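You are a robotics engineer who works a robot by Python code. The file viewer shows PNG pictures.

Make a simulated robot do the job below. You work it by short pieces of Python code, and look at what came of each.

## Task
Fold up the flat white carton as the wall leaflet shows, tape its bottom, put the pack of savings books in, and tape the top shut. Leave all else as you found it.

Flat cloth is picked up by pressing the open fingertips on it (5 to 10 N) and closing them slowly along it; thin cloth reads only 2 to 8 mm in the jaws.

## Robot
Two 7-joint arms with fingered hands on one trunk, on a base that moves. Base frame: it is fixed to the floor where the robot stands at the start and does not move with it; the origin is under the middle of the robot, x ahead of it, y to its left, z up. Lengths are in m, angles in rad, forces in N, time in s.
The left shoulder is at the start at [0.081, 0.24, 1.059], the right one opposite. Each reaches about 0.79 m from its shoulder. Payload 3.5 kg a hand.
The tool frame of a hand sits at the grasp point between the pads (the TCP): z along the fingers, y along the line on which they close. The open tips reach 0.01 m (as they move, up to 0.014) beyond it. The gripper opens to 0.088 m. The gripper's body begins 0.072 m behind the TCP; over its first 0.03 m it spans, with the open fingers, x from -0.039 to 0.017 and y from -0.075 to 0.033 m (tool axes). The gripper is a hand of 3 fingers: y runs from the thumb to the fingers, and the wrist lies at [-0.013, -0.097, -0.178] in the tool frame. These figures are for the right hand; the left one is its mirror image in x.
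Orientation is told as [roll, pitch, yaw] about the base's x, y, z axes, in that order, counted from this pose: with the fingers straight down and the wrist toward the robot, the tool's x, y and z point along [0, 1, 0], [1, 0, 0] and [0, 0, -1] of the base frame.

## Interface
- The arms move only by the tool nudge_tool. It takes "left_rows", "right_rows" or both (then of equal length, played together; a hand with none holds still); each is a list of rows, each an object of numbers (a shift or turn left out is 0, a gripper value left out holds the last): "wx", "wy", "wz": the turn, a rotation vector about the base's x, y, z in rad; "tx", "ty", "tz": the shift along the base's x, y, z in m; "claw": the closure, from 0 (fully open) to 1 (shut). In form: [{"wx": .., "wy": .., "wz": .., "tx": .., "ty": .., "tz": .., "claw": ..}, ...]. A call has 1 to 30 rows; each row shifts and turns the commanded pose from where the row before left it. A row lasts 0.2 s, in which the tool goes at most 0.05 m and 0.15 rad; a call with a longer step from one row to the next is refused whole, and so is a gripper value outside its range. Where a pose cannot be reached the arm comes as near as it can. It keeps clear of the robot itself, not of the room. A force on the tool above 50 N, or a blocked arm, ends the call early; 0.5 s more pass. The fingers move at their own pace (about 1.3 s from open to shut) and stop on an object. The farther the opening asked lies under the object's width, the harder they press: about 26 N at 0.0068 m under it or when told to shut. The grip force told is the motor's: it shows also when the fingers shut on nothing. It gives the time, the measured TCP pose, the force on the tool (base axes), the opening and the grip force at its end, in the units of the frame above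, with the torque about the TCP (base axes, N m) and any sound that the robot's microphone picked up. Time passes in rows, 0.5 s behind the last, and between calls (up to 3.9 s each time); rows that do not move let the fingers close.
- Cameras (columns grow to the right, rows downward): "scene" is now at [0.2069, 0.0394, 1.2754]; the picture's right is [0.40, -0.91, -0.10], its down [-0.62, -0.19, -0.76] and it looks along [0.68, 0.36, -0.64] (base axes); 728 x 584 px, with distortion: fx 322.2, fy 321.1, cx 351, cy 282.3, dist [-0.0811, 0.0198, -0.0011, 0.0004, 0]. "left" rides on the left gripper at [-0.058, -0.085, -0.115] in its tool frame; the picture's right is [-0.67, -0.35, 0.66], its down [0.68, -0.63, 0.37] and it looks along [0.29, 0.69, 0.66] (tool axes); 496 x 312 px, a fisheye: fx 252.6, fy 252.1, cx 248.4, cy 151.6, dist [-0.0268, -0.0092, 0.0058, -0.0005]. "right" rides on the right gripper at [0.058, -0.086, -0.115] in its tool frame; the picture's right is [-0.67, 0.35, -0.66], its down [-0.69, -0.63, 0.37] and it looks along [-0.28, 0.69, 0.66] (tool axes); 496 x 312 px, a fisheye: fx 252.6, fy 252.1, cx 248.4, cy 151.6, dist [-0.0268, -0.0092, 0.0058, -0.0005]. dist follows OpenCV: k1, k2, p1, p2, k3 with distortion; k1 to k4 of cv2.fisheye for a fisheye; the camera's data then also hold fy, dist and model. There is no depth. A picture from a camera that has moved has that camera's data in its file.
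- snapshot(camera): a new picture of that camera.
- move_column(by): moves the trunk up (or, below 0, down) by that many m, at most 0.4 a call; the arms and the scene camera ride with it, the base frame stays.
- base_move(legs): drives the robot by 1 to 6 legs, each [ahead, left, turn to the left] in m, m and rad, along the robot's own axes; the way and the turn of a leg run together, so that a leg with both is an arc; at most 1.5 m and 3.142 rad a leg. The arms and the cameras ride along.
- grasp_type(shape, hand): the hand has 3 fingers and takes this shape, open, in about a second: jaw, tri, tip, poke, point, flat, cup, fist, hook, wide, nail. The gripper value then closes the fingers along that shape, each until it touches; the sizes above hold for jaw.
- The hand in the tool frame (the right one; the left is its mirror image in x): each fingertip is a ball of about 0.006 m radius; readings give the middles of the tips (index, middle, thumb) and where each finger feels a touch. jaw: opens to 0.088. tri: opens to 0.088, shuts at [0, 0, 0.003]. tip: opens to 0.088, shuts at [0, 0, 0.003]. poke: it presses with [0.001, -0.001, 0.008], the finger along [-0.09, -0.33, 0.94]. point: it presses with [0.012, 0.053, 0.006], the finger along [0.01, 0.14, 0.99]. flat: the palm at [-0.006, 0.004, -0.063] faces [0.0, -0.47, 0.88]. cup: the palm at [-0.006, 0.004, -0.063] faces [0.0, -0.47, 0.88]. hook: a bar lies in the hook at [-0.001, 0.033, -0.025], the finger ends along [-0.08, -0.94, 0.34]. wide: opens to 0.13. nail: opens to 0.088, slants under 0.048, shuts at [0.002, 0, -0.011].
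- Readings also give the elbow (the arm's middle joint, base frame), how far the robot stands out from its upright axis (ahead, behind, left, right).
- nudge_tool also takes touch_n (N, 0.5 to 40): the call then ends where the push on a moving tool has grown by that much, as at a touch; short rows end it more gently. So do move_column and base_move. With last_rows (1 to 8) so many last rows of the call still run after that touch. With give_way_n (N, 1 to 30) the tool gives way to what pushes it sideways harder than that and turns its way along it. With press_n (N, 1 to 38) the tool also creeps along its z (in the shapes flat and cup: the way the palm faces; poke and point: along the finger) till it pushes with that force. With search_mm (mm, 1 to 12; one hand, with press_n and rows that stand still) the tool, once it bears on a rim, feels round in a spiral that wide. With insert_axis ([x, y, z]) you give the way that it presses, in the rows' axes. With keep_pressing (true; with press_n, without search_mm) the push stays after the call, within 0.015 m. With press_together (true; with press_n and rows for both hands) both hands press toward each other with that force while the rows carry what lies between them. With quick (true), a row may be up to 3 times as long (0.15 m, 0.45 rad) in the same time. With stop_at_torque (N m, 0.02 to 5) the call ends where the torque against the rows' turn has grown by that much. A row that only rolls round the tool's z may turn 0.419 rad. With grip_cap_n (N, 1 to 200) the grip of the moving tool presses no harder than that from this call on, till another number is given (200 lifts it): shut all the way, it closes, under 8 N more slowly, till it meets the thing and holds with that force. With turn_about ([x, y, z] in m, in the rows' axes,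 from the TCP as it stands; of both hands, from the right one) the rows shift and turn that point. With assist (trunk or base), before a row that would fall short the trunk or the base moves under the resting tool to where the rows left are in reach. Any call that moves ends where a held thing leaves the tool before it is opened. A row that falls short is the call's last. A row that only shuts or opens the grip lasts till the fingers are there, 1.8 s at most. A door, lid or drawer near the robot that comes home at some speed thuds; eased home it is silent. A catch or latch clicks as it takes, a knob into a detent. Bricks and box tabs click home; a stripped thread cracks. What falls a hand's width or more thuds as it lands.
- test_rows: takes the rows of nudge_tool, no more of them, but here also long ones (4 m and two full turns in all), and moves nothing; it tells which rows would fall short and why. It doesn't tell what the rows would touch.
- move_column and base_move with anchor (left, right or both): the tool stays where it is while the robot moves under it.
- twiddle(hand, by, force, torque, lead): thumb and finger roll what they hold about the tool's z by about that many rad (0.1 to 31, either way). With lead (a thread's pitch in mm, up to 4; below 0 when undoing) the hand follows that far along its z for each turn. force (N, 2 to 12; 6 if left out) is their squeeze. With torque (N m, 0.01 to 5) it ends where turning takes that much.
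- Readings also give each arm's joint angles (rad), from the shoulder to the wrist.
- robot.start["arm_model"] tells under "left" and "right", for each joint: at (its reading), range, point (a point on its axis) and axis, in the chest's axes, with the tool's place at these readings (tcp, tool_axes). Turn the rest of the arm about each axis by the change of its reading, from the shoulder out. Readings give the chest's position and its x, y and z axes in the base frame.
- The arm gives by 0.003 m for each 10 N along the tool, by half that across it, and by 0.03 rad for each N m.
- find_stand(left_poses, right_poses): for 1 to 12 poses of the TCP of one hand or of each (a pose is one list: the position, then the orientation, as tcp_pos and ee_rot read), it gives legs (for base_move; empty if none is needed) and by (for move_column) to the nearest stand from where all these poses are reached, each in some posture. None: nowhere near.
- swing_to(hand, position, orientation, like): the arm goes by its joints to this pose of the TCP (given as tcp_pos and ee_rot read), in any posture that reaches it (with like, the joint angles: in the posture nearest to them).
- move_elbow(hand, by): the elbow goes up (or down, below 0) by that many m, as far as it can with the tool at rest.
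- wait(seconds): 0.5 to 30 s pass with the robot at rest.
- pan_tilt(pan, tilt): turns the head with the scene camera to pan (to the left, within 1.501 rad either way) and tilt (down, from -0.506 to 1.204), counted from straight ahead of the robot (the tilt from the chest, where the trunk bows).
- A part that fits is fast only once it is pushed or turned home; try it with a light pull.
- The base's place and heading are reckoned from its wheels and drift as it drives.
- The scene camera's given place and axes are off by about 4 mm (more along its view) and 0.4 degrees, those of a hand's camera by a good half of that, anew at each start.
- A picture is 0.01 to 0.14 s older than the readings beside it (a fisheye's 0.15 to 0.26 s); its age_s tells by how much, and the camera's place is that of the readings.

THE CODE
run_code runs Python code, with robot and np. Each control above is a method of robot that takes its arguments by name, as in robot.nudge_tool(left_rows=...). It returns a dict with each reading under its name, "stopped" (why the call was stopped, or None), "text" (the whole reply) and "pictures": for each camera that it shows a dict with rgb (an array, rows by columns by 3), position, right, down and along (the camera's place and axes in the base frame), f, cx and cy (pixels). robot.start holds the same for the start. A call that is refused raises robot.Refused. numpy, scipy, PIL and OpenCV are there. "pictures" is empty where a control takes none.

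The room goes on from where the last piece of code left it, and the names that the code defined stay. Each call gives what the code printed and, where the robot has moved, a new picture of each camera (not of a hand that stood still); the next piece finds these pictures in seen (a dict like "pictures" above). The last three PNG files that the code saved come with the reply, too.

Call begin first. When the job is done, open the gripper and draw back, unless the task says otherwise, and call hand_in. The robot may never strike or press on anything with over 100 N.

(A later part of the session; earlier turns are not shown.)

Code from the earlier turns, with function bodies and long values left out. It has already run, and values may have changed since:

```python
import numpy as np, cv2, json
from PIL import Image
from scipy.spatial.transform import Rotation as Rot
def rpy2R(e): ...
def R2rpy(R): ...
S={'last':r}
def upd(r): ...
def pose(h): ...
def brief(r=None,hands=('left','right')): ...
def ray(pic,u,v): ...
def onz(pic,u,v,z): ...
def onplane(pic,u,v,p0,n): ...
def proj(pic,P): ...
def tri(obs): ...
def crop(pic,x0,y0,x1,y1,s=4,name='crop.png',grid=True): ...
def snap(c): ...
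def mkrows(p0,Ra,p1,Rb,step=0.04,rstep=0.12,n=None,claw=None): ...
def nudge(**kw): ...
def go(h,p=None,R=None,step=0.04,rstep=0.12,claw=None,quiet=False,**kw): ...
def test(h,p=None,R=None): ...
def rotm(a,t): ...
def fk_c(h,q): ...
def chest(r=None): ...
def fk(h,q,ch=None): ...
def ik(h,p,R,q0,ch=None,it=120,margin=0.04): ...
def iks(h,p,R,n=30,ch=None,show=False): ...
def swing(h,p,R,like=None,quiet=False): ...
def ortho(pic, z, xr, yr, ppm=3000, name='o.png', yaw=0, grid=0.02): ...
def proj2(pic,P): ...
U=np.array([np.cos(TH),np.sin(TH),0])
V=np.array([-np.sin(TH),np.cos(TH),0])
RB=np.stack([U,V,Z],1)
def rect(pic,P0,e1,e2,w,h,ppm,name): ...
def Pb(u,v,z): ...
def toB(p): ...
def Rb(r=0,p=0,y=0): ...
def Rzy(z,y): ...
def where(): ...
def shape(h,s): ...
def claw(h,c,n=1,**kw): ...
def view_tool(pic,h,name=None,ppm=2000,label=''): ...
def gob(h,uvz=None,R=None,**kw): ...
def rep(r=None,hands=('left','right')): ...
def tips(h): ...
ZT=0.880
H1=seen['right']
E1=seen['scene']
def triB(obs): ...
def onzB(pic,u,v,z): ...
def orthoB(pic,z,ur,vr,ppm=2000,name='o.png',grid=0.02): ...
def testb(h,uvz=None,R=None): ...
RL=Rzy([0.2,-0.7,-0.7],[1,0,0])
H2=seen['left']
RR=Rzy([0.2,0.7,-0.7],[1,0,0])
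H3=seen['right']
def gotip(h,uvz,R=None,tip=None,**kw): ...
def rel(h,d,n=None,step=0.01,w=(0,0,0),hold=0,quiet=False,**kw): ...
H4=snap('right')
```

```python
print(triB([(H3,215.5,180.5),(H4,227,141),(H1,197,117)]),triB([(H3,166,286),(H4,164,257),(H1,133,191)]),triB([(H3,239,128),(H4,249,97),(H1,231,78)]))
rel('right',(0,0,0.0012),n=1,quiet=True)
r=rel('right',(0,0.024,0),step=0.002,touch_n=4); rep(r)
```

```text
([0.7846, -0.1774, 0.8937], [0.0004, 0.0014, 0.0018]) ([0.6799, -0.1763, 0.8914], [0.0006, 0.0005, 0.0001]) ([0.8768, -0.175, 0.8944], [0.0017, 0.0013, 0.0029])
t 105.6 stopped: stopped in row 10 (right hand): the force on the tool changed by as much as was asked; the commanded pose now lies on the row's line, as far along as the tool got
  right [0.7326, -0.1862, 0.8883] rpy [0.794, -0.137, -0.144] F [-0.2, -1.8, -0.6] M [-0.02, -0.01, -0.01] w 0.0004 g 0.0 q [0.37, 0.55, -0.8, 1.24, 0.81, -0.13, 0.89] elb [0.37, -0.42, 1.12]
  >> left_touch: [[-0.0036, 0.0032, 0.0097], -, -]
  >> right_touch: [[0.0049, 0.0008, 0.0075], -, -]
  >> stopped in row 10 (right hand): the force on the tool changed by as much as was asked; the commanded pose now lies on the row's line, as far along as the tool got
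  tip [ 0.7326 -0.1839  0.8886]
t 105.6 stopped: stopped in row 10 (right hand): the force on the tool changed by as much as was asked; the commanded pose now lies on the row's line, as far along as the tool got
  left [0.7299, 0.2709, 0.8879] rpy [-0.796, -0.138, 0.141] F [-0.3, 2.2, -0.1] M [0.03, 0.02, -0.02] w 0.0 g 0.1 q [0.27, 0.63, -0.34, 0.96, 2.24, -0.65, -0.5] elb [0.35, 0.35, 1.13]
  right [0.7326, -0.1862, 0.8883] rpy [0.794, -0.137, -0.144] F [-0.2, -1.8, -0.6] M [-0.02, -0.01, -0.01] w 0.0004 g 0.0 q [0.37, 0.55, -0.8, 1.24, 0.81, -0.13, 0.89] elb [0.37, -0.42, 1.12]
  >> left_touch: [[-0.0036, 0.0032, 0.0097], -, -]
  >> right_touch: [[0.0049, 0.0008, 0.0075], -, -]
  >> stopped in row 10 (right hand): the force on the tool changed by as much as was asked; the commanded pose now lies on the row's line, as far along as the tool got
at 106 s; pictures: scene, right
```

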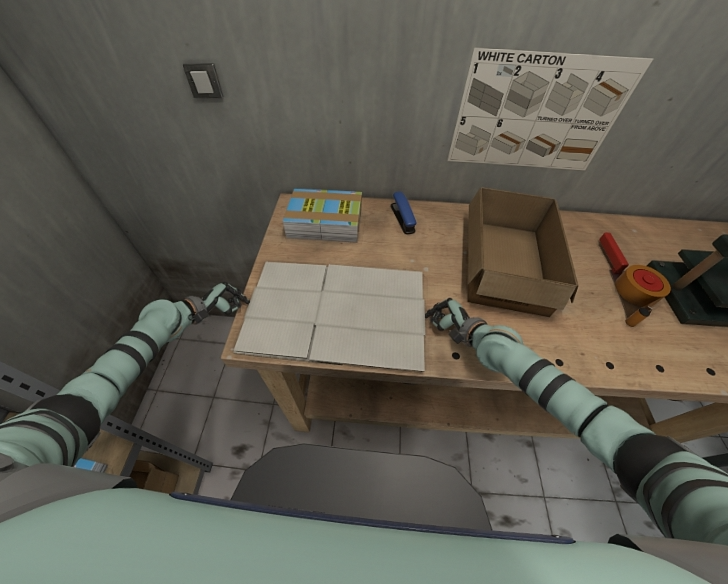

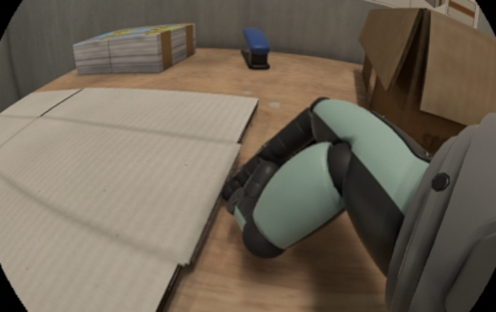

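```python
def st():
    r=S['last']; print(' L',np.round(tips('left')[0],4),np.round(toB(r['left_force']),1),' R',np.round(tips('right')[0],4),np.round(toB(r['right_force']),1), r['stopped'],[l for l in r['text'].split('\n') if 'touch' in l])
rel('right',(0,0.002,0.001),n=1,quiet=True); st()
for i in range(3):
    rel('right',(0,0.0015,0.005),n=2,quiet=True); st()
```

```text
L [0.7306 0.2679 0.8877] [ 0.4  3.3 -1.3]  R [ 0.7325 -0.1825  0.891 ] [-0.1 -3.  -0.9] None ['left_touch: [[-0.0036, 0.0027, 0.0096], -, -]', 'right_touch: [[0.0053, 0.0009, 0.006], -, -]']
 L [0.73   0.2681 0.8877] [ 0.1  4.6 -0.8]  R [ 0.7247 -0.1809  0.896 ] [-0.1 -5.1 -0.5] None ['left_touch: [[-0.0045, 0.0027, 0.0091], -, -]', 'right_touch: [[0.0061, -0.0059, 0.0021], -, -]']
 L [0.7314 0.2692 0.8864] [ 0.6  7.6 -0.6]  R [ 0.7261 -0.1805  0.9   ] [-0.1 -7.2 -0.9] None ['left_touch: [[-0.0043, 0.0033, 0.0088], -, -]', 'right_touch: [[0.0073, -0.0054, 0.002], -, -]']
 L [0.7313 0.2692 0.8864] [ 0.4  6.7 -0.6]  R [ 0.727  -0.1778  0.9052] [ 0.2 -6.5 -0.9] None ['left_touch: [[-0.0035, 0.0034, 0.0092], -, -]', 'right_touch: [[0.0048, -0.0039, 0.0022], -, -]']
at 109 s; pictures: scene, right
```

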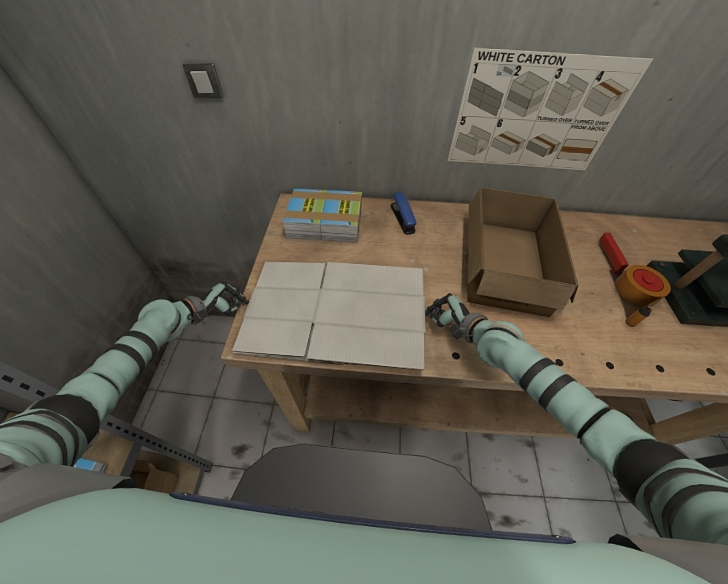

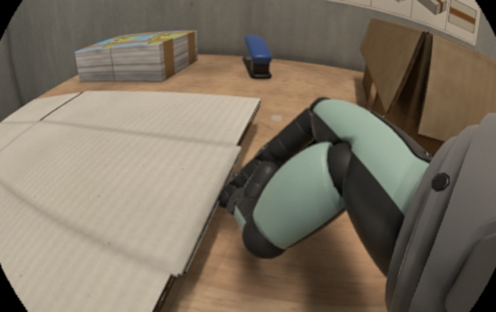

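```python
print(S['last']['right_fingertips'],S['last']['left_fingertips'])
Dv,Dz,Rad=0.008,0.8835,0.187
def arc_to(phi1,phi0,n,h='right',**kw):
    ph=np.radians(np.linspace(phi0,phi1,n+1)); P=np.stack([0*ph,-Rad*np.cos(ph),Rad*np.sin(ph)],1)
    d=np.diff(P,axis=0)@RB.T
    return nudge(**{h+'_rows':[dict(tx=float(a),ty=float(b),tz=float(c)) for a,b,c in d]},**kw)
rel('right',(0,0.0015,0.005),n=2,quiet=True); st()
arc_to(13,9,3); rel('right',(0,0.001,0),n=1,quiet=True); st()
arc_to(18,13,3); st()
arc_to(25,18,4); st()
```

```text
[[0.0031, -0.0068, 0.0002], [-0.0084, -0.0042, -0.04], [0.0048, -0.0033, -0.0342]] [[-0.0011, 0.0003, 0.003], [0.008, -0.0028, -0.0398], [-0.0058, -0.0031, -0.0352]]
 L [0.7285 0.2694 0.8879] [ 0.4  7.2 -0.5]  R [ 0.726  -0.176   0.9088] [-0.6 -7.3 -0.6] None ['left_touch: [[-0.0039, 0.0011, 0.0068], -, -]', 'right_touch: [[0.0057, -0.0062, 0.0024], -, -]']
 L [0.7347 0.2693 0.8859] [-0.1  6.4 -2. ]  R [ 0.728  -0.1735  0.9229] [-0.3 -6.  -0.2] None ['left_touch: [[-0.0038, 0.0049, 0.0074], -, -]', 'right_touch: [[0.0044, -0.0057, 0.0027], -, -]']
 L [0.733  0.2695 0.8863] [-0.2  6.1 -2.1]  R [ 0.7314 -0.1709  0.9362] [-0.5 -5.8 -0.1] None ['left_touch: [[-0.0038, 0.0042, 0.007], -, -]', 'right_touch: [[0.0059, -0.0018, 0.0036], -, -]']
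 L [0.7329 0.2685 0.8877] [-0.3  2.7 -1.4]  R [ 0.7284 -0.1609  0.9621] [ 0.6 -3.6 -0.8] None ['left_touch: [[-0.0039, 0.0042, 0.0064], -, -]', 'right_touch: [[0.0081, 0.0016, -0.0099], -, -]']
at 114 s; pictures: scene, right
```

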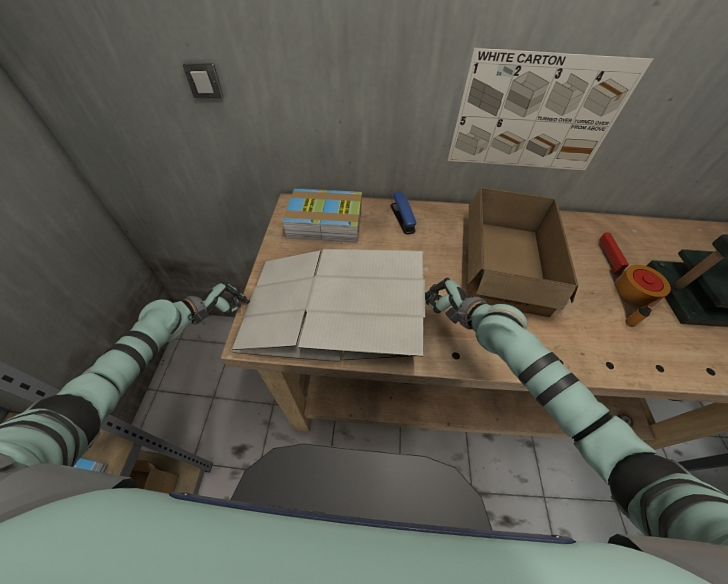

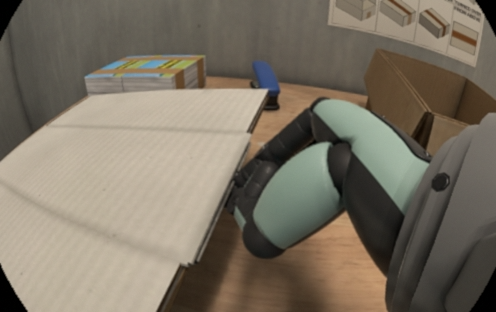

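```python
arc_to(35,25,5); st()
arc_to(47,35,5); st()
arc_to(60,47,5); st()
```

```text
L [0.7342 0.2672 0.8868] [-0.8  2.1 -1.4]  R [ 0.7286 -0.1423  0.9886] [-0.1 -1.6  0.8] None ['left_touch: [[-0.0036, 0.003, 0.0074], -, -]', 'right_touch: [[0.0089, 0.0095, -0.0239], -, -]']
 L [0.7343 0.2673 0.8867] [ 0.3  1.4 -0.8]  R [ 0.7248 -0.1178  1.0195] [-0.9 -0.1  0.8] None ['left_touch: [[-0.0037, 0.0025, 0.0075], -, -]', 'right_touch: [[0.0127, 0.0153, -0.0401], -, -]']
 L [0.7343 0.2673 0.8867] [0.  1.  0.5]  R [ 0.7339 -0.0809  1.0409] [ 0.7 -1.  -1.1] None ['left_touch: [[-0.0037, 0.0017, 0.0071], -, -]', 'right_touch: [-, -, [0.0171, -0.0241, -0.0715]]']
at 119 s; pictures: scene, right
```

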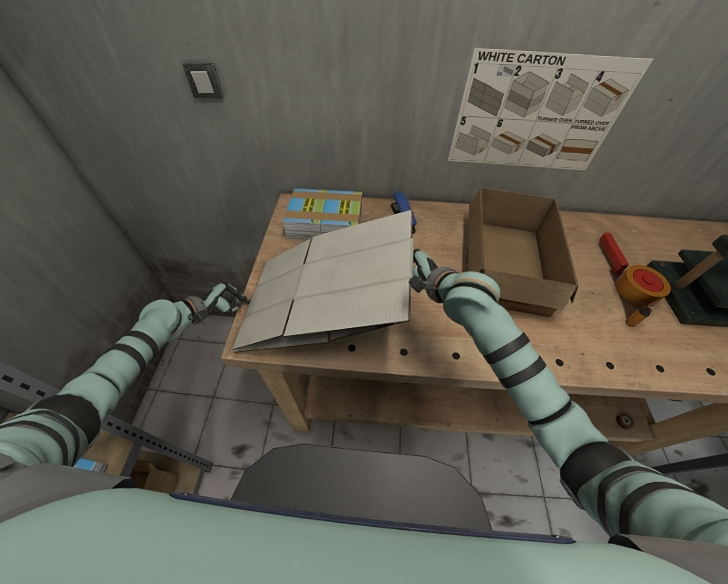

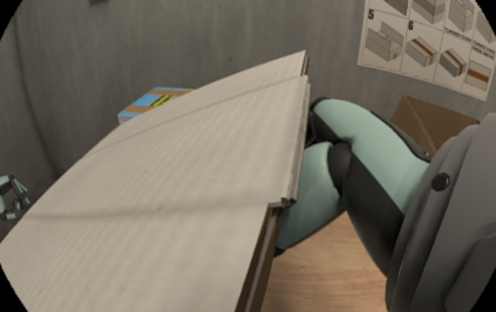

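```python
arc_to(40,60,10); st()
arc_to(22,40,10); st()
print(S['last']['right_fingertips'])
```

```text
L [0.7312 0.2658 0.8865] [0.3 1.1 0.1]  R [ 0.7339 -0.1323  0.9987] [ 0.3  0.5 -0.3] None ['right_touch: [[0.0124, 0.0129, -0.0332], -, -]']
 L [0.7312 0.2657 0.8865] [-0.3  0.6 -0.6]  R [ 0.7348 -0.1623  0.9503] [-0.6 -0.1 -2.3] None ['right_touch: [[0.0087, 0.0063, -0.0153], -, -]']
[[0.0017, -0.0002, 0.0031], [-0.0084, -0.0042, -0.04], [0.0048, -0.0033, -0.0342]]
at 124 s; pictures: scene, right
```

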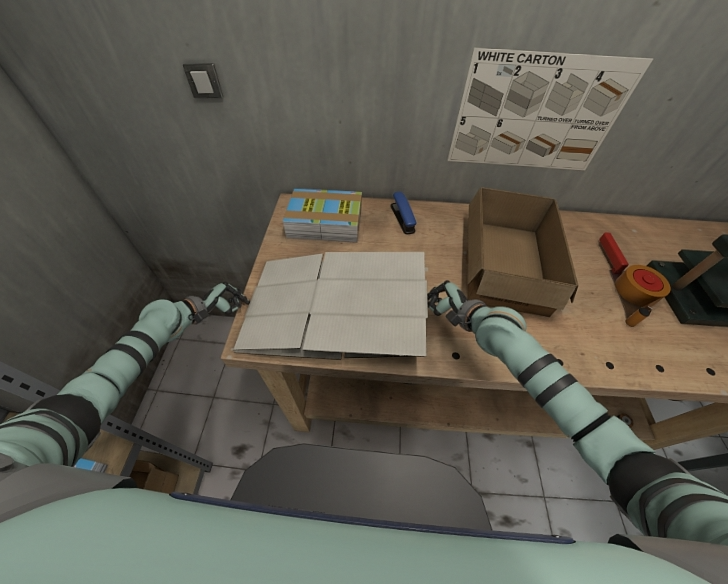

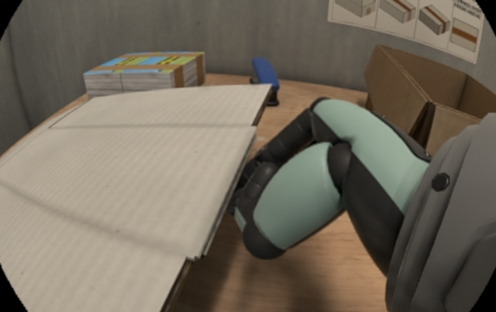

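```python
def toolpt(h,t):
    p,R=pose(h); return toB(p+R@np.array(t))
def move_about(h,t,uvz,R1,n=None,step=0.02,rstep=0.08,claw=None):
    """rows that carry tool point t in a straight line to uvz while turning to R1"""
    p0,Ra=pose(h); t=np.array(t,float); c0=p0+Ra@t; c1=c0 if uvz is None else Pb(*uvz)
    w=Rot.from_matrix(R1@Ra.T).as_rotvec()
    n=n or max(1,int(np.ceil(max((np.linalg.norm(c1-c0)+np.linalg.norm(w)*np.linalg.norm(t))/step,np.linalg.norm(w)/rstep))))
    rows=[];pp=p0
    for i in range(1,n+1):
        Ri=Rot.from_rotvec(w*i/n).as_matrix()@Ra; pi=c0+(c1-c0)*i/n-Ri@t; d=pi-pp; pp=pi
        row=dict(tx=d[0],ty=d[1],tz=d[2],wx=w[0]/n,wy=w[1]/n,wz=w[2]/n)
        if claw is not None: row['claw']=claw
        rows.append({k:float(v) for k,v in row.items()})
    return rows
tc=[0.0087,0.0063,-0.0153]; c=toolpt('right',tc); print(c)
Rv=Rzy([0.25,0.1,-0.96],[1,0,0])
rows=move_about('right',tc,c+np.array([0,0.005,0]),Rv,n=14)
nudge(right_rows=rows); st(); rep(hands=('right',))
```

```text
[ 0.73747932 -0.17104562  0.96893758]
 L [0.7295 0.2681 0.8869] [ 0.2  4.2 -1.1]  R [ 0.7368 -0.1717  0.9483] [-0.1 -4.   0. ] None ['left_touch: [[-0.0032, 0.001, 0.0082], -, -]', 'right_touch: [[0.0082, 0.0073, -0.0161], -, -]']
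t 126.9 stopped: None
  right [0.7341, -0.1735, 0.9506] rpy [0.107, -0.248, -0.032] F [-0.1, -4.0, 0.0] M [0.06, 0.04, 0.0] w 0.0004 g 0.1 q [0.3, 0.3, -0.54, 1.63, 0.2, -1.11, 1.11] elb [0.35, -0.36, 1.09]
  >> left_touch: [[-0.0032, 0.001, 0.0082], -, -]
  >> right_touch: [[0.0082, 0.0073, -0.0161], -, -]
at 127 s; pictures: scene, right
```

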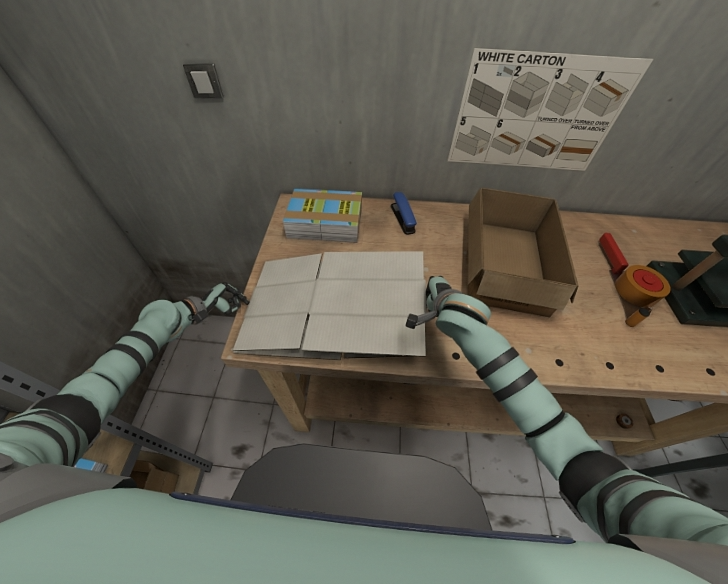

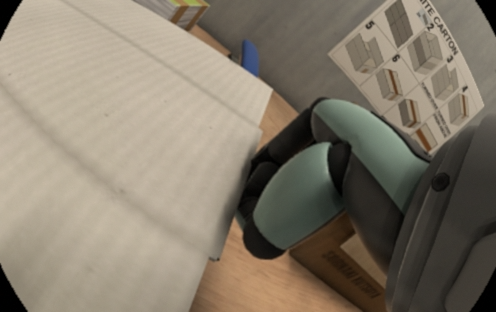

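```python
def Cpt(phi,rad=0.185,u=0.735): 
    a=np.radians(phi); return np.array([u,0.002-rad*np.cos(a),0.883+rad*np.sin(a)])
for phi in (33,40,48,57,68,80):
    nudge(right_rows=move_about('right',tc,Cpt(phi),Rv,step=0.008)); st()
    if 'right_touch' not in S['last']['text']: break
```

```text
L [0.7315 0.2684 0.8872] [ 0.8  5.2 -1.9]  R [ 0.7353 -0.16    0.9642] [-0.5 -5.3 -0.1] None ['left_touch: [[-0.0038, 0.0031, 0.0068], -, -]', 'right_touch: [[0.0078, 0.0077, -0.0154], -, [0.0084, -0.0167, -0.0228]]']
 L [0.7206 0.2675 0.8905] [-0.1  2.4 -1.9]  R [ 0.7355 -0.1439  0.9828] [-0.2 -3.  -0.8] None ['left_touch: [[-0.0057, -0.0082, 0.003], -, -]', 'right_touch: [[0.0083, 0.0065, -0.0172], -, [0.009, -0.0171, -0.0223]]']
 L [0.7242 0.2672 0.8885] [-0.9  2.8 -1. ]  R [ 0.7383 -0.1261  1.0028] [-0.2 -2.8  0.4] None ['left_touch: [[-0.0058, -0.0052, 0.0046], -, -]', 'right_touch: [[0.0078, 0.0075, -0.0164], -, [0.0095, -0.0172, -0.0219]]']
 L [0.7233 0.2671 0.8892] [ 0.1  2.2 -1.7]  R [ 0.7338 -0.1047  1.0174] [-0.4 -2.3  0.6] None ['left_touch: [[-0.0058, -0.0067, 0.0041], -, -]', 'right_touch: [[0.0079, 0.0083, -0.017], -, -]']
 L [0.7239 0.2674 0.8887] [ 0.1  2.1 -1.2]  R [ 0.7373 -0.0727  1.0345] [ 0.1 -1.4  0.3] None ['left_touch: [[-0.0055, -0.005, 0.0033], -, -]', 'right_touch: [[0.0076, 0.008, -0.0174], -, -]']
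 L [0.7246 0.2674 0.8886] [-1.1  1.3 -2.2]  R [ 0.7368 -0.0357  1.0466] [-0.6 -2.2  0. ] None ['left_touch: [[-0.0058, -0.0033, 0.0053], -, -]', 'right_touch: [[0.0085, 0.0078, -0.0168], -, -]']
at 135 s; pictures: scene, right
```

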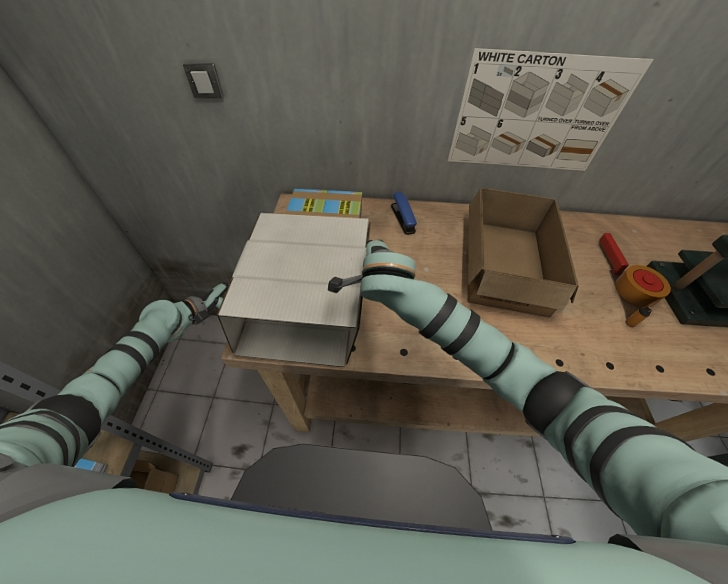

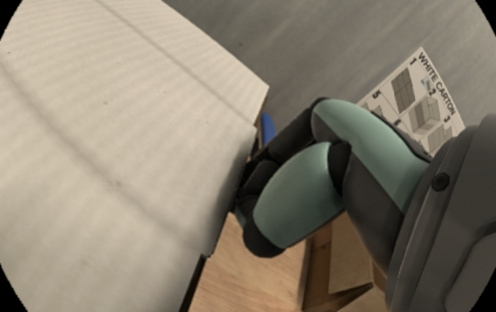

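```python
for phi in (88,96):
    nudge(right_rows=move_about('right',tc,Cpt(phi),Rv,step=0.008)); st()
Image.fromarray(snap('left')['rgb']).save('a.png'); Image.fromarray(snap('scene')['rgb']).save('b.png')
for phi in (88,80,72,64,56,48):
    nudge(right_rows=move_about('right',tc,Cpt(phi),Rv,step=0.008)); print(phi,end=''); st()
    if 'right_touch' not in S['last']['text']: break
```

```text
L [0.7212 0.2682 0.8896] [-0.8  0.6 -1.2]  R [ 0.7358 -0.0092  1.0486] [ 0.2 -0.6  0.9] None ['left_touch: [[-0.0057, -0.008, 0.0047], -, -]', 'right_touch: [[0.0075, 0.0075, -0.0152], -, -]']
 L [0.7213 0.2678 0.8894] [-0.4  0.6 -2.1]  R [0.7356 0.0137 1.0483] [-1.2 -1.2  0.5] None ['left_touch: [[-0.0057, -0.0072, 0.0034], -, -]', 'right_touch: [[0.0053, 0.0015, 0.0037], -, -]']
88 L [0.7246 0.267  0.8896] [-0.4  0.7 -1.8]  R [ 0.736  -0.0098  1.0485] [ 0.4 -1.5 -0.7] None ['left_touch: [[-0.0048, -0.0051, 0.006], -, -]', 'right_touch: [[0.0083, 0.007, -0.0146], -, -]']
80 L [0.7238 0.267  0.8888] [-0.9  1.  -1.9]  R [ 0.736  -0.0337  1.0469] [ 0.1 -1.2 -0.3] None ['left_touch: [[-0.0054, -0.0044, 0.0058], -, -]', 'right_touch: [[0.0086, 0.0056, -0.0121], -, -]']
72 L [0.7296 0.2665 0.8882] [-0.3 -0.2 -0.9]  R [ 0.7349 -0.0634  1.0395] [0.9 0.2 0.1] None ['right_touch: [[0.0069, 0.007, -0.015], -, -]']
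64 L [0.7296 0.2665 0.8882] [0.6 0.2 0. ]  R [ 0.7332 -0.0847  1.0303] [ 0.3 -0.6 -0.3] None []
at 143 s; pictures: scene, right, a.png, b.png
```

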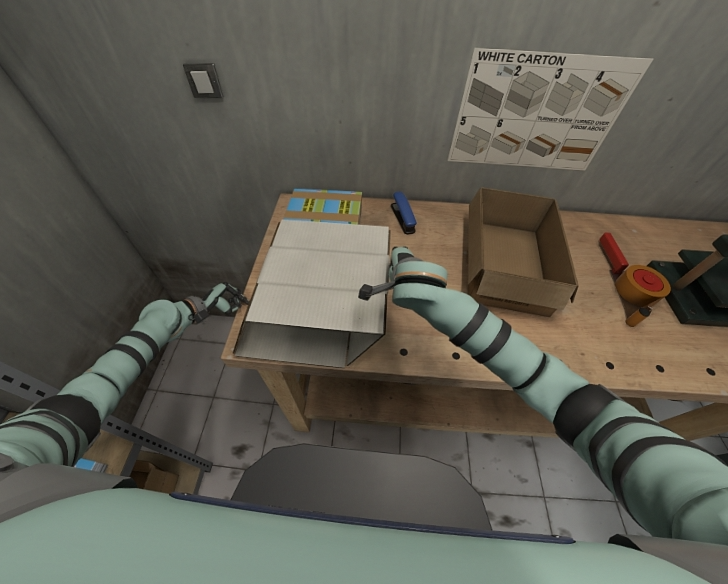

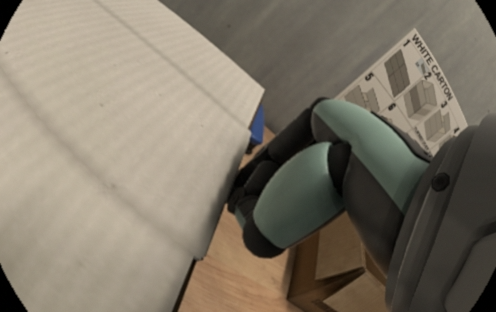

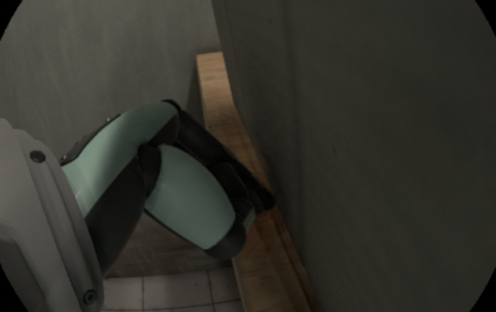

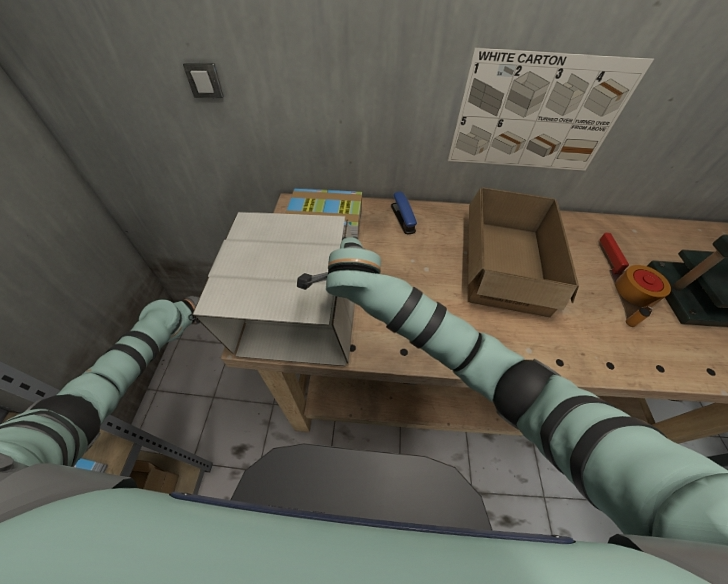

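```python
RL2=Rzy([0.25,-0.92,-0.33],[1,0,0])
tl=S['last']['left_fingertips'][0]
rows=move_about('left',tl,(0.733,0.272,0.898),RL2,n=10)
print(robot.test_rows(left_rows=rows)['text'])
```

```text
every row is in reach
left fingertips at the last pose, as now bent (base frame): [[0.696, 0.358, 0.897], [0.678, 0.397, 0.901], [0.68, 0.388, 0.912]]
at 143 s; pictures: scene
```

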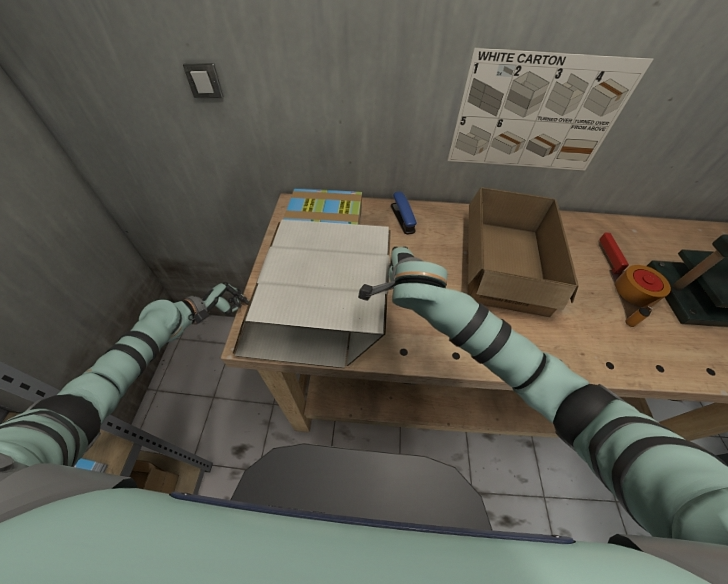

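```python
nudge(left_rows=rows); st(); rep(hands=('left',))
rel('left',(0,-0.003,0),n=1,quiet=True); st()
tr=[0.001,0.002,0.0034]
def Fpt(phi,r=0.162,u=0.735):
    a=np.radians(phi); return np.array([u,0.002-r*np.cos(a)-0.0075*np.sin(a),0.883+r*np.sin(a)-0.0075*np.cos(a)])
for phi in (76,86): nudge(right_rows=move_about('right',tc,Cpt(phi),Rv,step=0.01))
st()
for phi in (97,106,116):
    nudge(right_rows=move_about('right',tr,Fpt(phi),Rv,step=0.008)); st()
```

```text
L [0.7323 0.2707 0.8977] [-0.1  0.6 -0.3]  R [ 0.7355 -0.085   1.0302] [-0.  -0.2  0.5] None ['right_touch: [[0.0077, 0.0055, -0.0142], -, -]']
t 147.1 stopped: None
  left [0.732, 0.2733, 0.8959] rpy [-1.24, -0.088, 0.237] F [-0.1, 0.6, -0.3] M [0.0, 0.0, 0.02] w 0.0 g 0.0 q [0.6, 0.36, 1.31, 0.21, 1.4, -1.48, -0.54] elb [0.43, 0.3, 1.14]
  >> right_touch: [[0.0077, 0.0055, -0.0142], -, -]
 L [0.7344 0.269  0.8981] [0.  0.1 0.1]  R [ 0.7341 -0.0858  1.0307] [-0.7 -0.   0.1] None ['right_touch: [[0.0059, 0.0084, -0.0155], -, -]']
 L [0.7346 0.269  0.8968] [-0.1  2.4 -0.5]  R [ 0.7347 -0.0165  1.0472] [-0.2 -0.2  0.2] None ['left_touch: [[-0.0035, 0.004, 0.0091], -, -]', 'right_touch: [[0.0079, 0.0057, -0.0118], -, -]']
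 L [0.7339 0.2687 0.8963] [-0.   1.5 -0.3]  R [0.7335 0.0169 1.0464] [ 0.8 -1.1 -0.6] None ['left_touch: [[-0.0039, 0.0028, 0.0096], -, -]', 'right_touch: [[0.0061, 0.0003, 0.004], -, -]']
 L [0.734  0.2687 0.8962] [-0.6  1.7 -2.1]  R [0.7333 0.0376 1.0396] [ 0.  -1.4 -0.2] None ['left_touch: [[-0.004, 0.002, 0.0084], -, -]', 'right_touch: [[0.0059, 0.0013, 0.0049], -, -]']
 L [0.735  0.2696 0.8947] [-0.8  0.7 -1.2]  R [0.7307 0.0685 1.0331] [ 0.3 -1.2  0.3] None ['left_touch: [[-0.005, 0.0004, 0.0085], -, -]', 'right_touch: [[0.0056, -0.0003, 0.0058], -, -]']
at 155 s; pictures: scene, right, left
```

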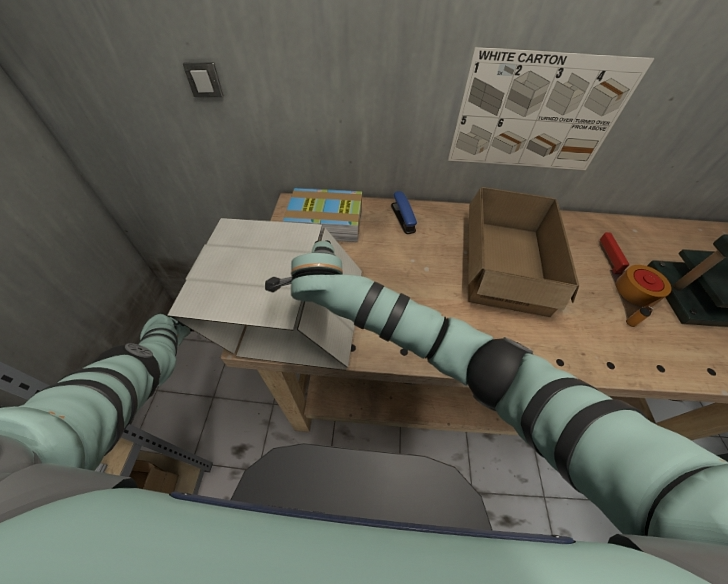

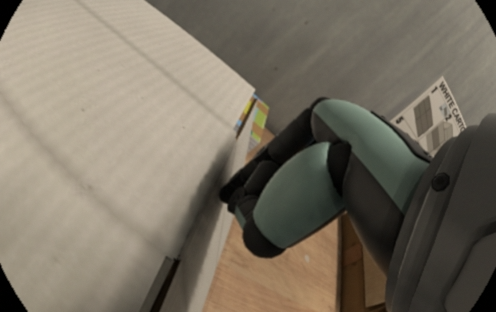

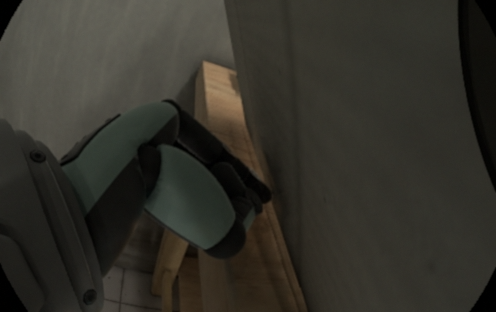

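```python
upd(robot.wait(seconds=2))
for phi in (108,100,94,88,82,74):
    nudge(right_rows=move_about('right',tr,Fpt(phi),Rv,step=0.008)); print(phi,end=''); st()
rel('right',(-0.0,-0.05,0.02),step=0.02)
T1=snap('scene'); crop(T1,180,190,420,380,4,'a.png')
```

```text
108 L [0.7351 0.2689 0.8972] [-0.3 -0.7 -0.3]  R [0.7367 0.0458 1.0392] [ 0.9  0.3 -0.4] None ['right_touch: [[0.0063, 0.0001, 0.0048], -, -]']
100 L [0.7351 0.2688 0.8972] [ 0.   0.1 -0.4]  R [0.7309 0.0239 1.0447] [ 0.5 -0.4 -0.2] None []
94 L [0.7351 0.2689 0.8972] [-0.4 -0.5 -0.1]  R [0.734  0.0058 1.0464] [ 0.2 -0.4  0.1] None []
88 L [0.735  0.2689 0.8972] [ 0.1 -0.6  0.3]  R [ 0.7315 -0.0113  1.0449] [ 0.1 -0.3 -0.1] None []
82 L [0.7349 0.2688 0.8972] [-0.5 -0.3  0.8]  R [ 0.7341 -0.0271  1.0433] [0.6 0.2 0.1] None []
74 L [0.735  0.2687 0.8973] [0.6 0.3 0.3]  R [ 0.7343 -0.0487  1.037 ] [-0.5  0.3 -0.9] None []
t 164.0 stopped: None
  right [0.7304, -0.0998, 1.0594] rpy [0.11, -0.248, -0.032] F [0.5, 0.3, -0.1] M [-0.0, -0.02, 0.0] w 0.0004 g 0.2 q [0.66, 0.42, -0.83, 1.82, 0.52, -1.62, 1.62] elb [0.45, -0.37, 1.15]
  tip [ 0.7314 -0.0977  1.0574]
at 164 s; pictures: scene, right, a.png
```

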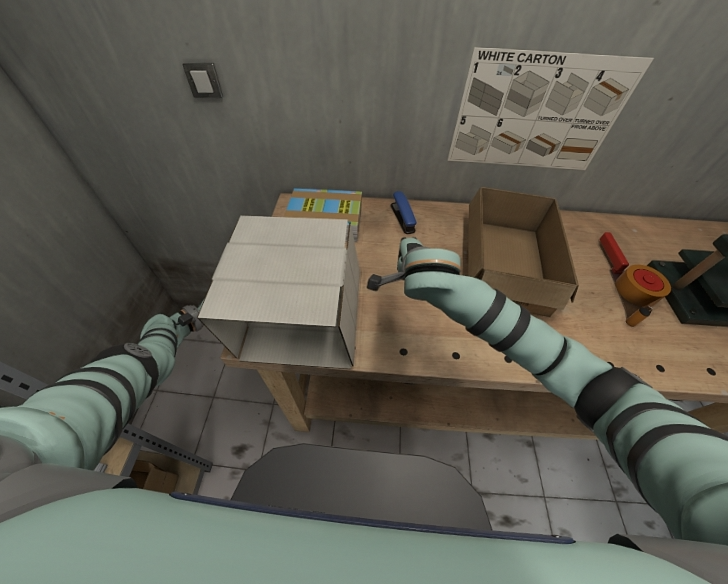

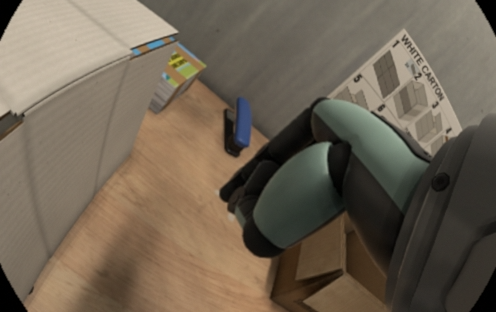

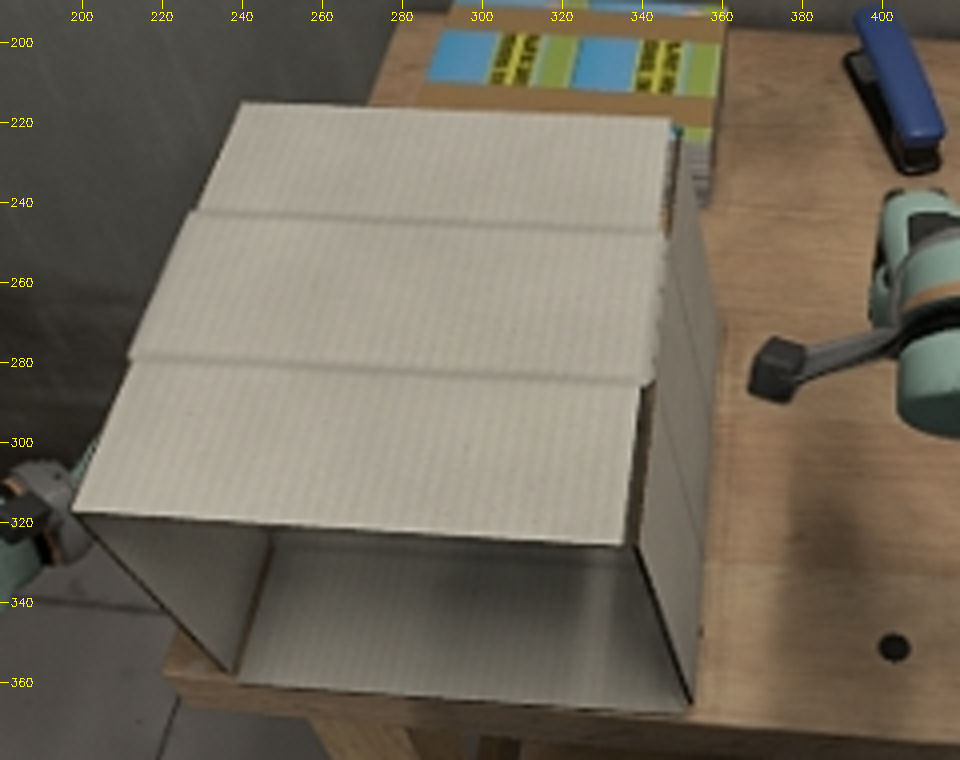

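```python
def blob(pic,u,v,r=8,dark=True):
    g=pic['rgb'].astype(float).mean(2); x0,y0=int(u)-r,int(v)-r; w=g[y0:y0+2*r+1,x0:x0+2*r+1]
    bg=np.median(np.r_[w[0],w[-1],w[:,0],w[:,-1]]); a=(bg-w) if dark else (w-bg); a=np.clip(a-0.3*a.max(),0,None)
    yy,xx=np.mgrid[:2*r+1,:2*r+1]; return x0+(a*xx).sum()/a.sum(), y0+(a*yy).sum()/a.sum()
h1=onz(H1,*blob(H1,165,287,16),ZT); print('hole',toB(h1), blob(E1,456,356,7), proj(E1,h1))
cor=[(h1,E1,blob(E1,456,356,7))]
cor.append((Pb(0.8768,-0.175,0.8935),E1,(423.5,271)))
crop(E1,225,250,445,380,5,'a.png')
for P in [(0.8768,-0.175,0.8935),(0.7846,-0.1774,0.8935),(0.681,-0.1765,0.8925),(0.8736,0.2526,0.887),(0.7808,0.2573,0.887),(0.6831,0.2592,0.887)]:
    print(P,proj(E1,Pb(*P)))
```

```text
hole [ 0.63450735 -0.24288414  0.88      ] (np.float64(455.32796208530806), np.float64(355.4526066350711)) [[452.05437774 356.29230636]]
(0.8768, -0.175, 0.8935) [[419.95592131 270.29883649]]
(0.7846, -0.1774, 0.8935) [[422.20643541 297.85565504]]
(0.681, -0.1765, 0.8925) [[423.40103797 333.73026864]]
(0.8736, 0.2526, 0.887) [[266.20174601 261.64798429]]
(0.7808, 0.2573, 0.887) [[255.51485725 287.60830117]]
(0.6831, 0.2592, 0.887) [[243.99638557 318.94262067]]
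at 164 s; pictures: a.png
```

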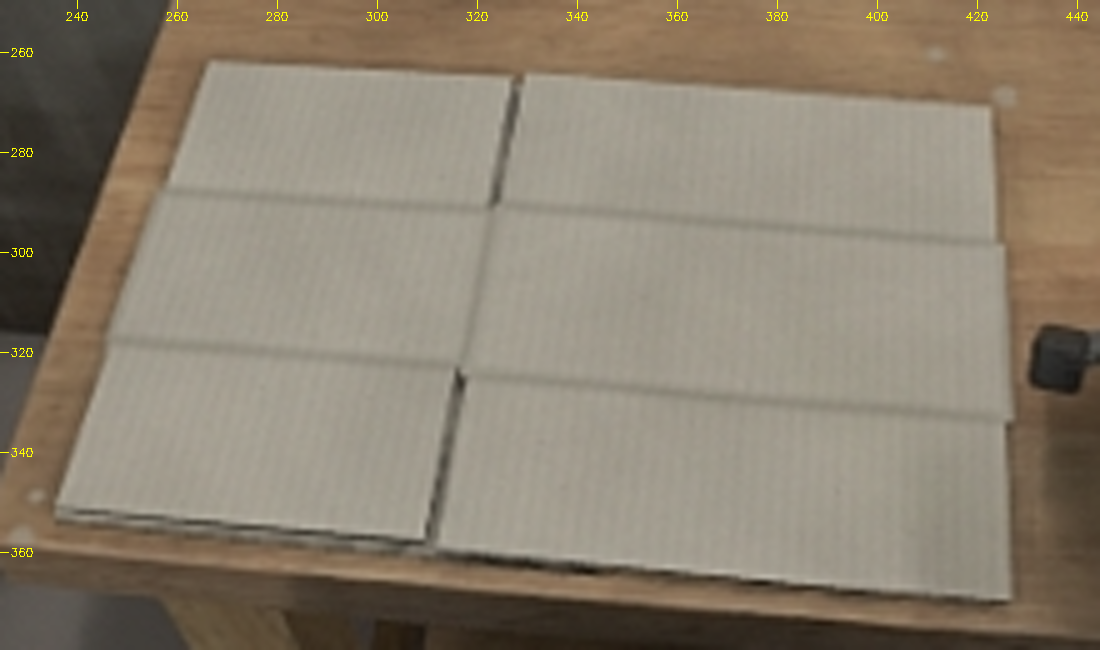

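```python
from scipy.optimize import least_squares
cor=[(h1,E1,(455.33,355.45))]+[(Pb(*P),E1,uv) for P,uv in zip([(0.8768,-0.175,0.8935),(0.7846,-0.1774,0.8935),(0.681,-0.1765,0.8925),(0.8736,0.2526,0.887),(0.7808,0.2573,0.887),(0.6831,0.2592,0.887)],[(423,270.8),(425.5,298.3),(427.3,333.3),(266,262),(256.5,287.5),(245.5,318.5)])]
CAL={'x':np.zeros(6)}
def fix(pic,x=None):
    if pic['model']!='radial' or pic.get('fixed'): return pic
    x=CAL['x'] if x is None else x
    M=np.stack([pic['right'],pic['down'],pic['along']],1); M2=M@Rot.from_rotvec(x[3:]).as_matrix()
    q=dict(pic); q['position']=pic['position']+M@x[:3]; q['right'],q['down'],q['along']=M2.T; q['fixed']=True; return q
def calib():
    def res(x): return np.r_[np.concatenate([(proj2(fix(p,x),X)[0]-np.array(uv))/0.7 for X,p,uv in cor]),x[:3]/[0.004,0.004,0.007],x[3:]/0.007]
    s=least_squares(res,np.zeros(6),x_scale=0.01); CAL['x']=s.x; print(np.round(s.x,4),np.round(s.fun[:-6]*0.7,1))
calib()
def snap(c):
    return fix(robot.snapshot(camera=c)['pictures'][c])
T1=fix(T1)
def onu(pic,u,v,u0): return np.round(toB(onplane(pic,u,v,Pb(u0,0,0),U)),4)
def onv(pic,u,v,v0): return np.round(toB(onplane(pic,u,v,Pb(0,v0,0),V)),4)
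a=onzB(T1,352.5,365,0.886); b=onzB(T1,238,358,0.886); print(a,b)
c=onu(T1,339,326,a[0]); d=onu(T1,199,318,b[0]); print(c,d, np.degrees(np.arctan2(c[2]-a[2],a[1]-c[1])),np.degrees(np.arctan2(d[2]-b[2],b[1]-d[1])))
for uv in [(198,317),(335,325.5),(212,279),(342.5,285),(227,242),(346,247),(240,215),(347,219)]: print(onzB(T1,*uv,1.061))
```

```text
[-0.0038  0.002   0.0075  0.0016 -0.0018  0.0024] [ 0.3  1.  -0.5 -1.  -0.5 -0.8 -0.8  0.4  1.4 -0.5  0.2  0.1 -0.3  0.7]
[ 0.5909 -0.0118  0.886 ] [0.5816 0.2459 0.886 ]
[0.5909 0.0126 1.0513] [0.5816 0.2727 1.0521] 98.39681797928581 99.16560057751846
[0.5785 0.2698 1.061 ]
[0.5856 0.0187 1.061 ]
[0.6673 0.2757 1.061 ]
[0.6765 0.0156 1.061 ]
[0.7713 0.2803 1.061 ]
[0.7788 0.0195 1.061 ]
[0.8619 0.2798 1.061 ]
[0.8686 0.0266 1.061 ]
at 164 s; pictures: none, as the robot has not moved
```

```python
RR2=Rzy([0.25,0.84,-0.48],[1,0,0])
rel('left',(0,0.03,0.02),step=0.02,quiet=True)
gotip('left',(0.725,0.31,1.04),Rzy([0.25,-0.84,-0.48],[1,0,0]),step=0.03)
gotip('right',(0.73,-0.07,0.95),RR2,step=0.03)
gotip('right',(0.73,-0.04,0.897),RR2,step=0.02)
```

```text
t 167.6 stopped: None
  left [0.7233, 0.3127, 1.037] rpy [-1.062, -0.119, 0.221] F [0.7, 0.3, -0.4] M [-0.05, -0.0, -0.02] w 0.0 g 0.2 q [0.55, 0.04, 1.17, 1.36, 1.46, -1.97, 0.3] elb [0.42, 0.21, 1.11]
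  tip [0.7251 0.3105 1.038 ]
t 169.6 stopped: None
  right [0.7324, -0.0736, 0.949] rpy [1.069, -0.122, -0.227] F [0.1, 0.8, 0.5] M [0.03, 0.04, 0.03] w 0.0004 g 0.0 q [0.34, 0.35, -0.73, 1.35, 0.05, -0.16, 1.7] elb [0.37, -0.37, 1.09]
  tip [ 0.7334 -0.0708  0.9495]
t 170.8 stopped: None
  right [0.727, -0.0413, 0.8957] rpy [1.063, -0.126, -0.216] F [-0.2, -0.3, 0.6] M [-0.01, -0.01, 0.01] w 0.0004 g 0.0 q [0.34, 0.17, -0.68, 1.06, -0.08, 0.03, 1.57] elb [0.37, -0.32, 1.08]
  tip [ 0.728  -0.0385  0.8962]
at 171 s; pictures: scene, right, left
```

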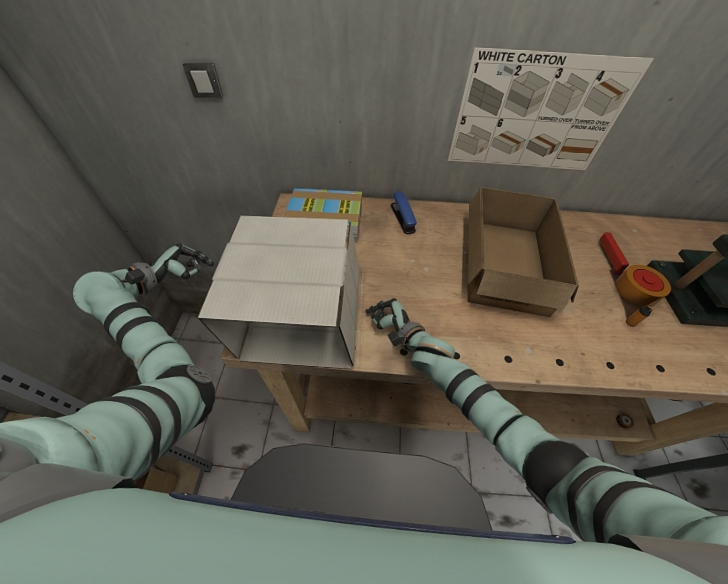

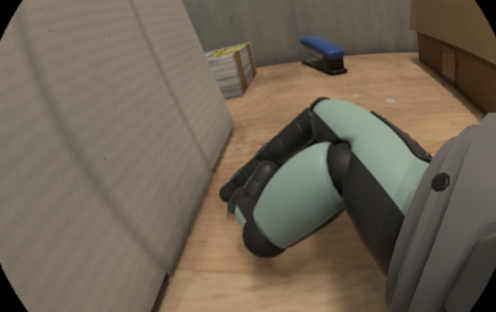

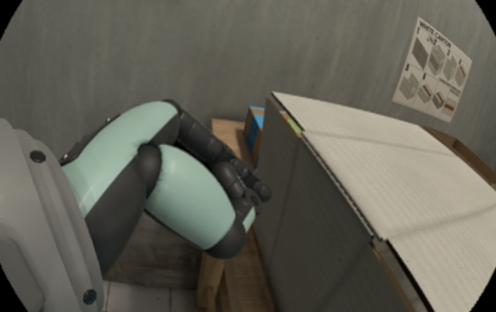

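```python
RL3=pose('left')[1]; tl=[-0.001,0.002,0.0034]
def Lpt(psi,u=0.725):
    a=np.radians(psi); return np.array([u,0.2305+0.0135*np.tan(a)*1.0-0.158*np.sin(a)+0.006*np.cos(a),0.88+0.158*np.cos(a)+0.006*np.sin(a)])
for psi in (-12,-4,3,10):
    nudge(left_rows=move_about('left',tl,Lpt(psi),RL3,step=0.008)); print(psi,end=''); st()
Image.fromarray(snap('scene')['rgb']).save('b.png')
for psi in (4,0,-4,-12):
    nudge(left_rows=move_about('left',tl,Lpt(psi),RL3,step=0.008)); print(psi,end=''); st()
T2=snap('scene'); crop(T2,180,190,420,380,4,'a.png')
```

```text
-12 L [0.7246 0.2675 1.0364] [-0.2 -0.5  0.4]  R [ 0.7266 -0.0394  0.8971] [0.5 0.5 0. ] None []
-4 L [0.7253 0.2465 1.0388] [-0.3 -0.7  0. ]  R [ 0.7267 -0.0394  0.8971] [0.4 0.3 0.9] None []
3 L [0.7251 0.2288 1.0388] [-0.5  0.5  0.2]  R [ 0.7267 -0.0394  0.8971] [ 0.6 -0.1  0.2] None []
10 L [0.7228 0.212  1.0374] [-0.7  0.5  0.5]  R [ 0.7268 -0.0393  0.8971] [0.4 0.2 0.1] None ['left_touch: [[-0.0046, 0.003, 0.0077], -, -]']
4 L [0.721  0.2267 1.0401] [ 0.8 -0.6 -0.5]  R [ 0.7267 -0.039   0.897 ] [ 0.1 -0.9  1.4] None []
0 L [0.7223 0.2365 1.0395] [ 0.8  0.2 -0.2]  R [ 0.7266 -0.0385  0.8956] [-0.7  1.2  0.1] None []
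-4 L [0.7212 0.2459 1.0381] [-0.4  0.1  0.5]  R [ 0.7266 -0.0385  0.8956] [-1.   0.4  0.7] None []
-12 L [0.7219 0.2666 1.0349] [-1.  -0.2 -0.7]  R [ 0.7267 -0.0386  0.8955] [-0.2  0.4  0.1] None []
at 179 s; pictures: scene, left, b.png, a.png
```

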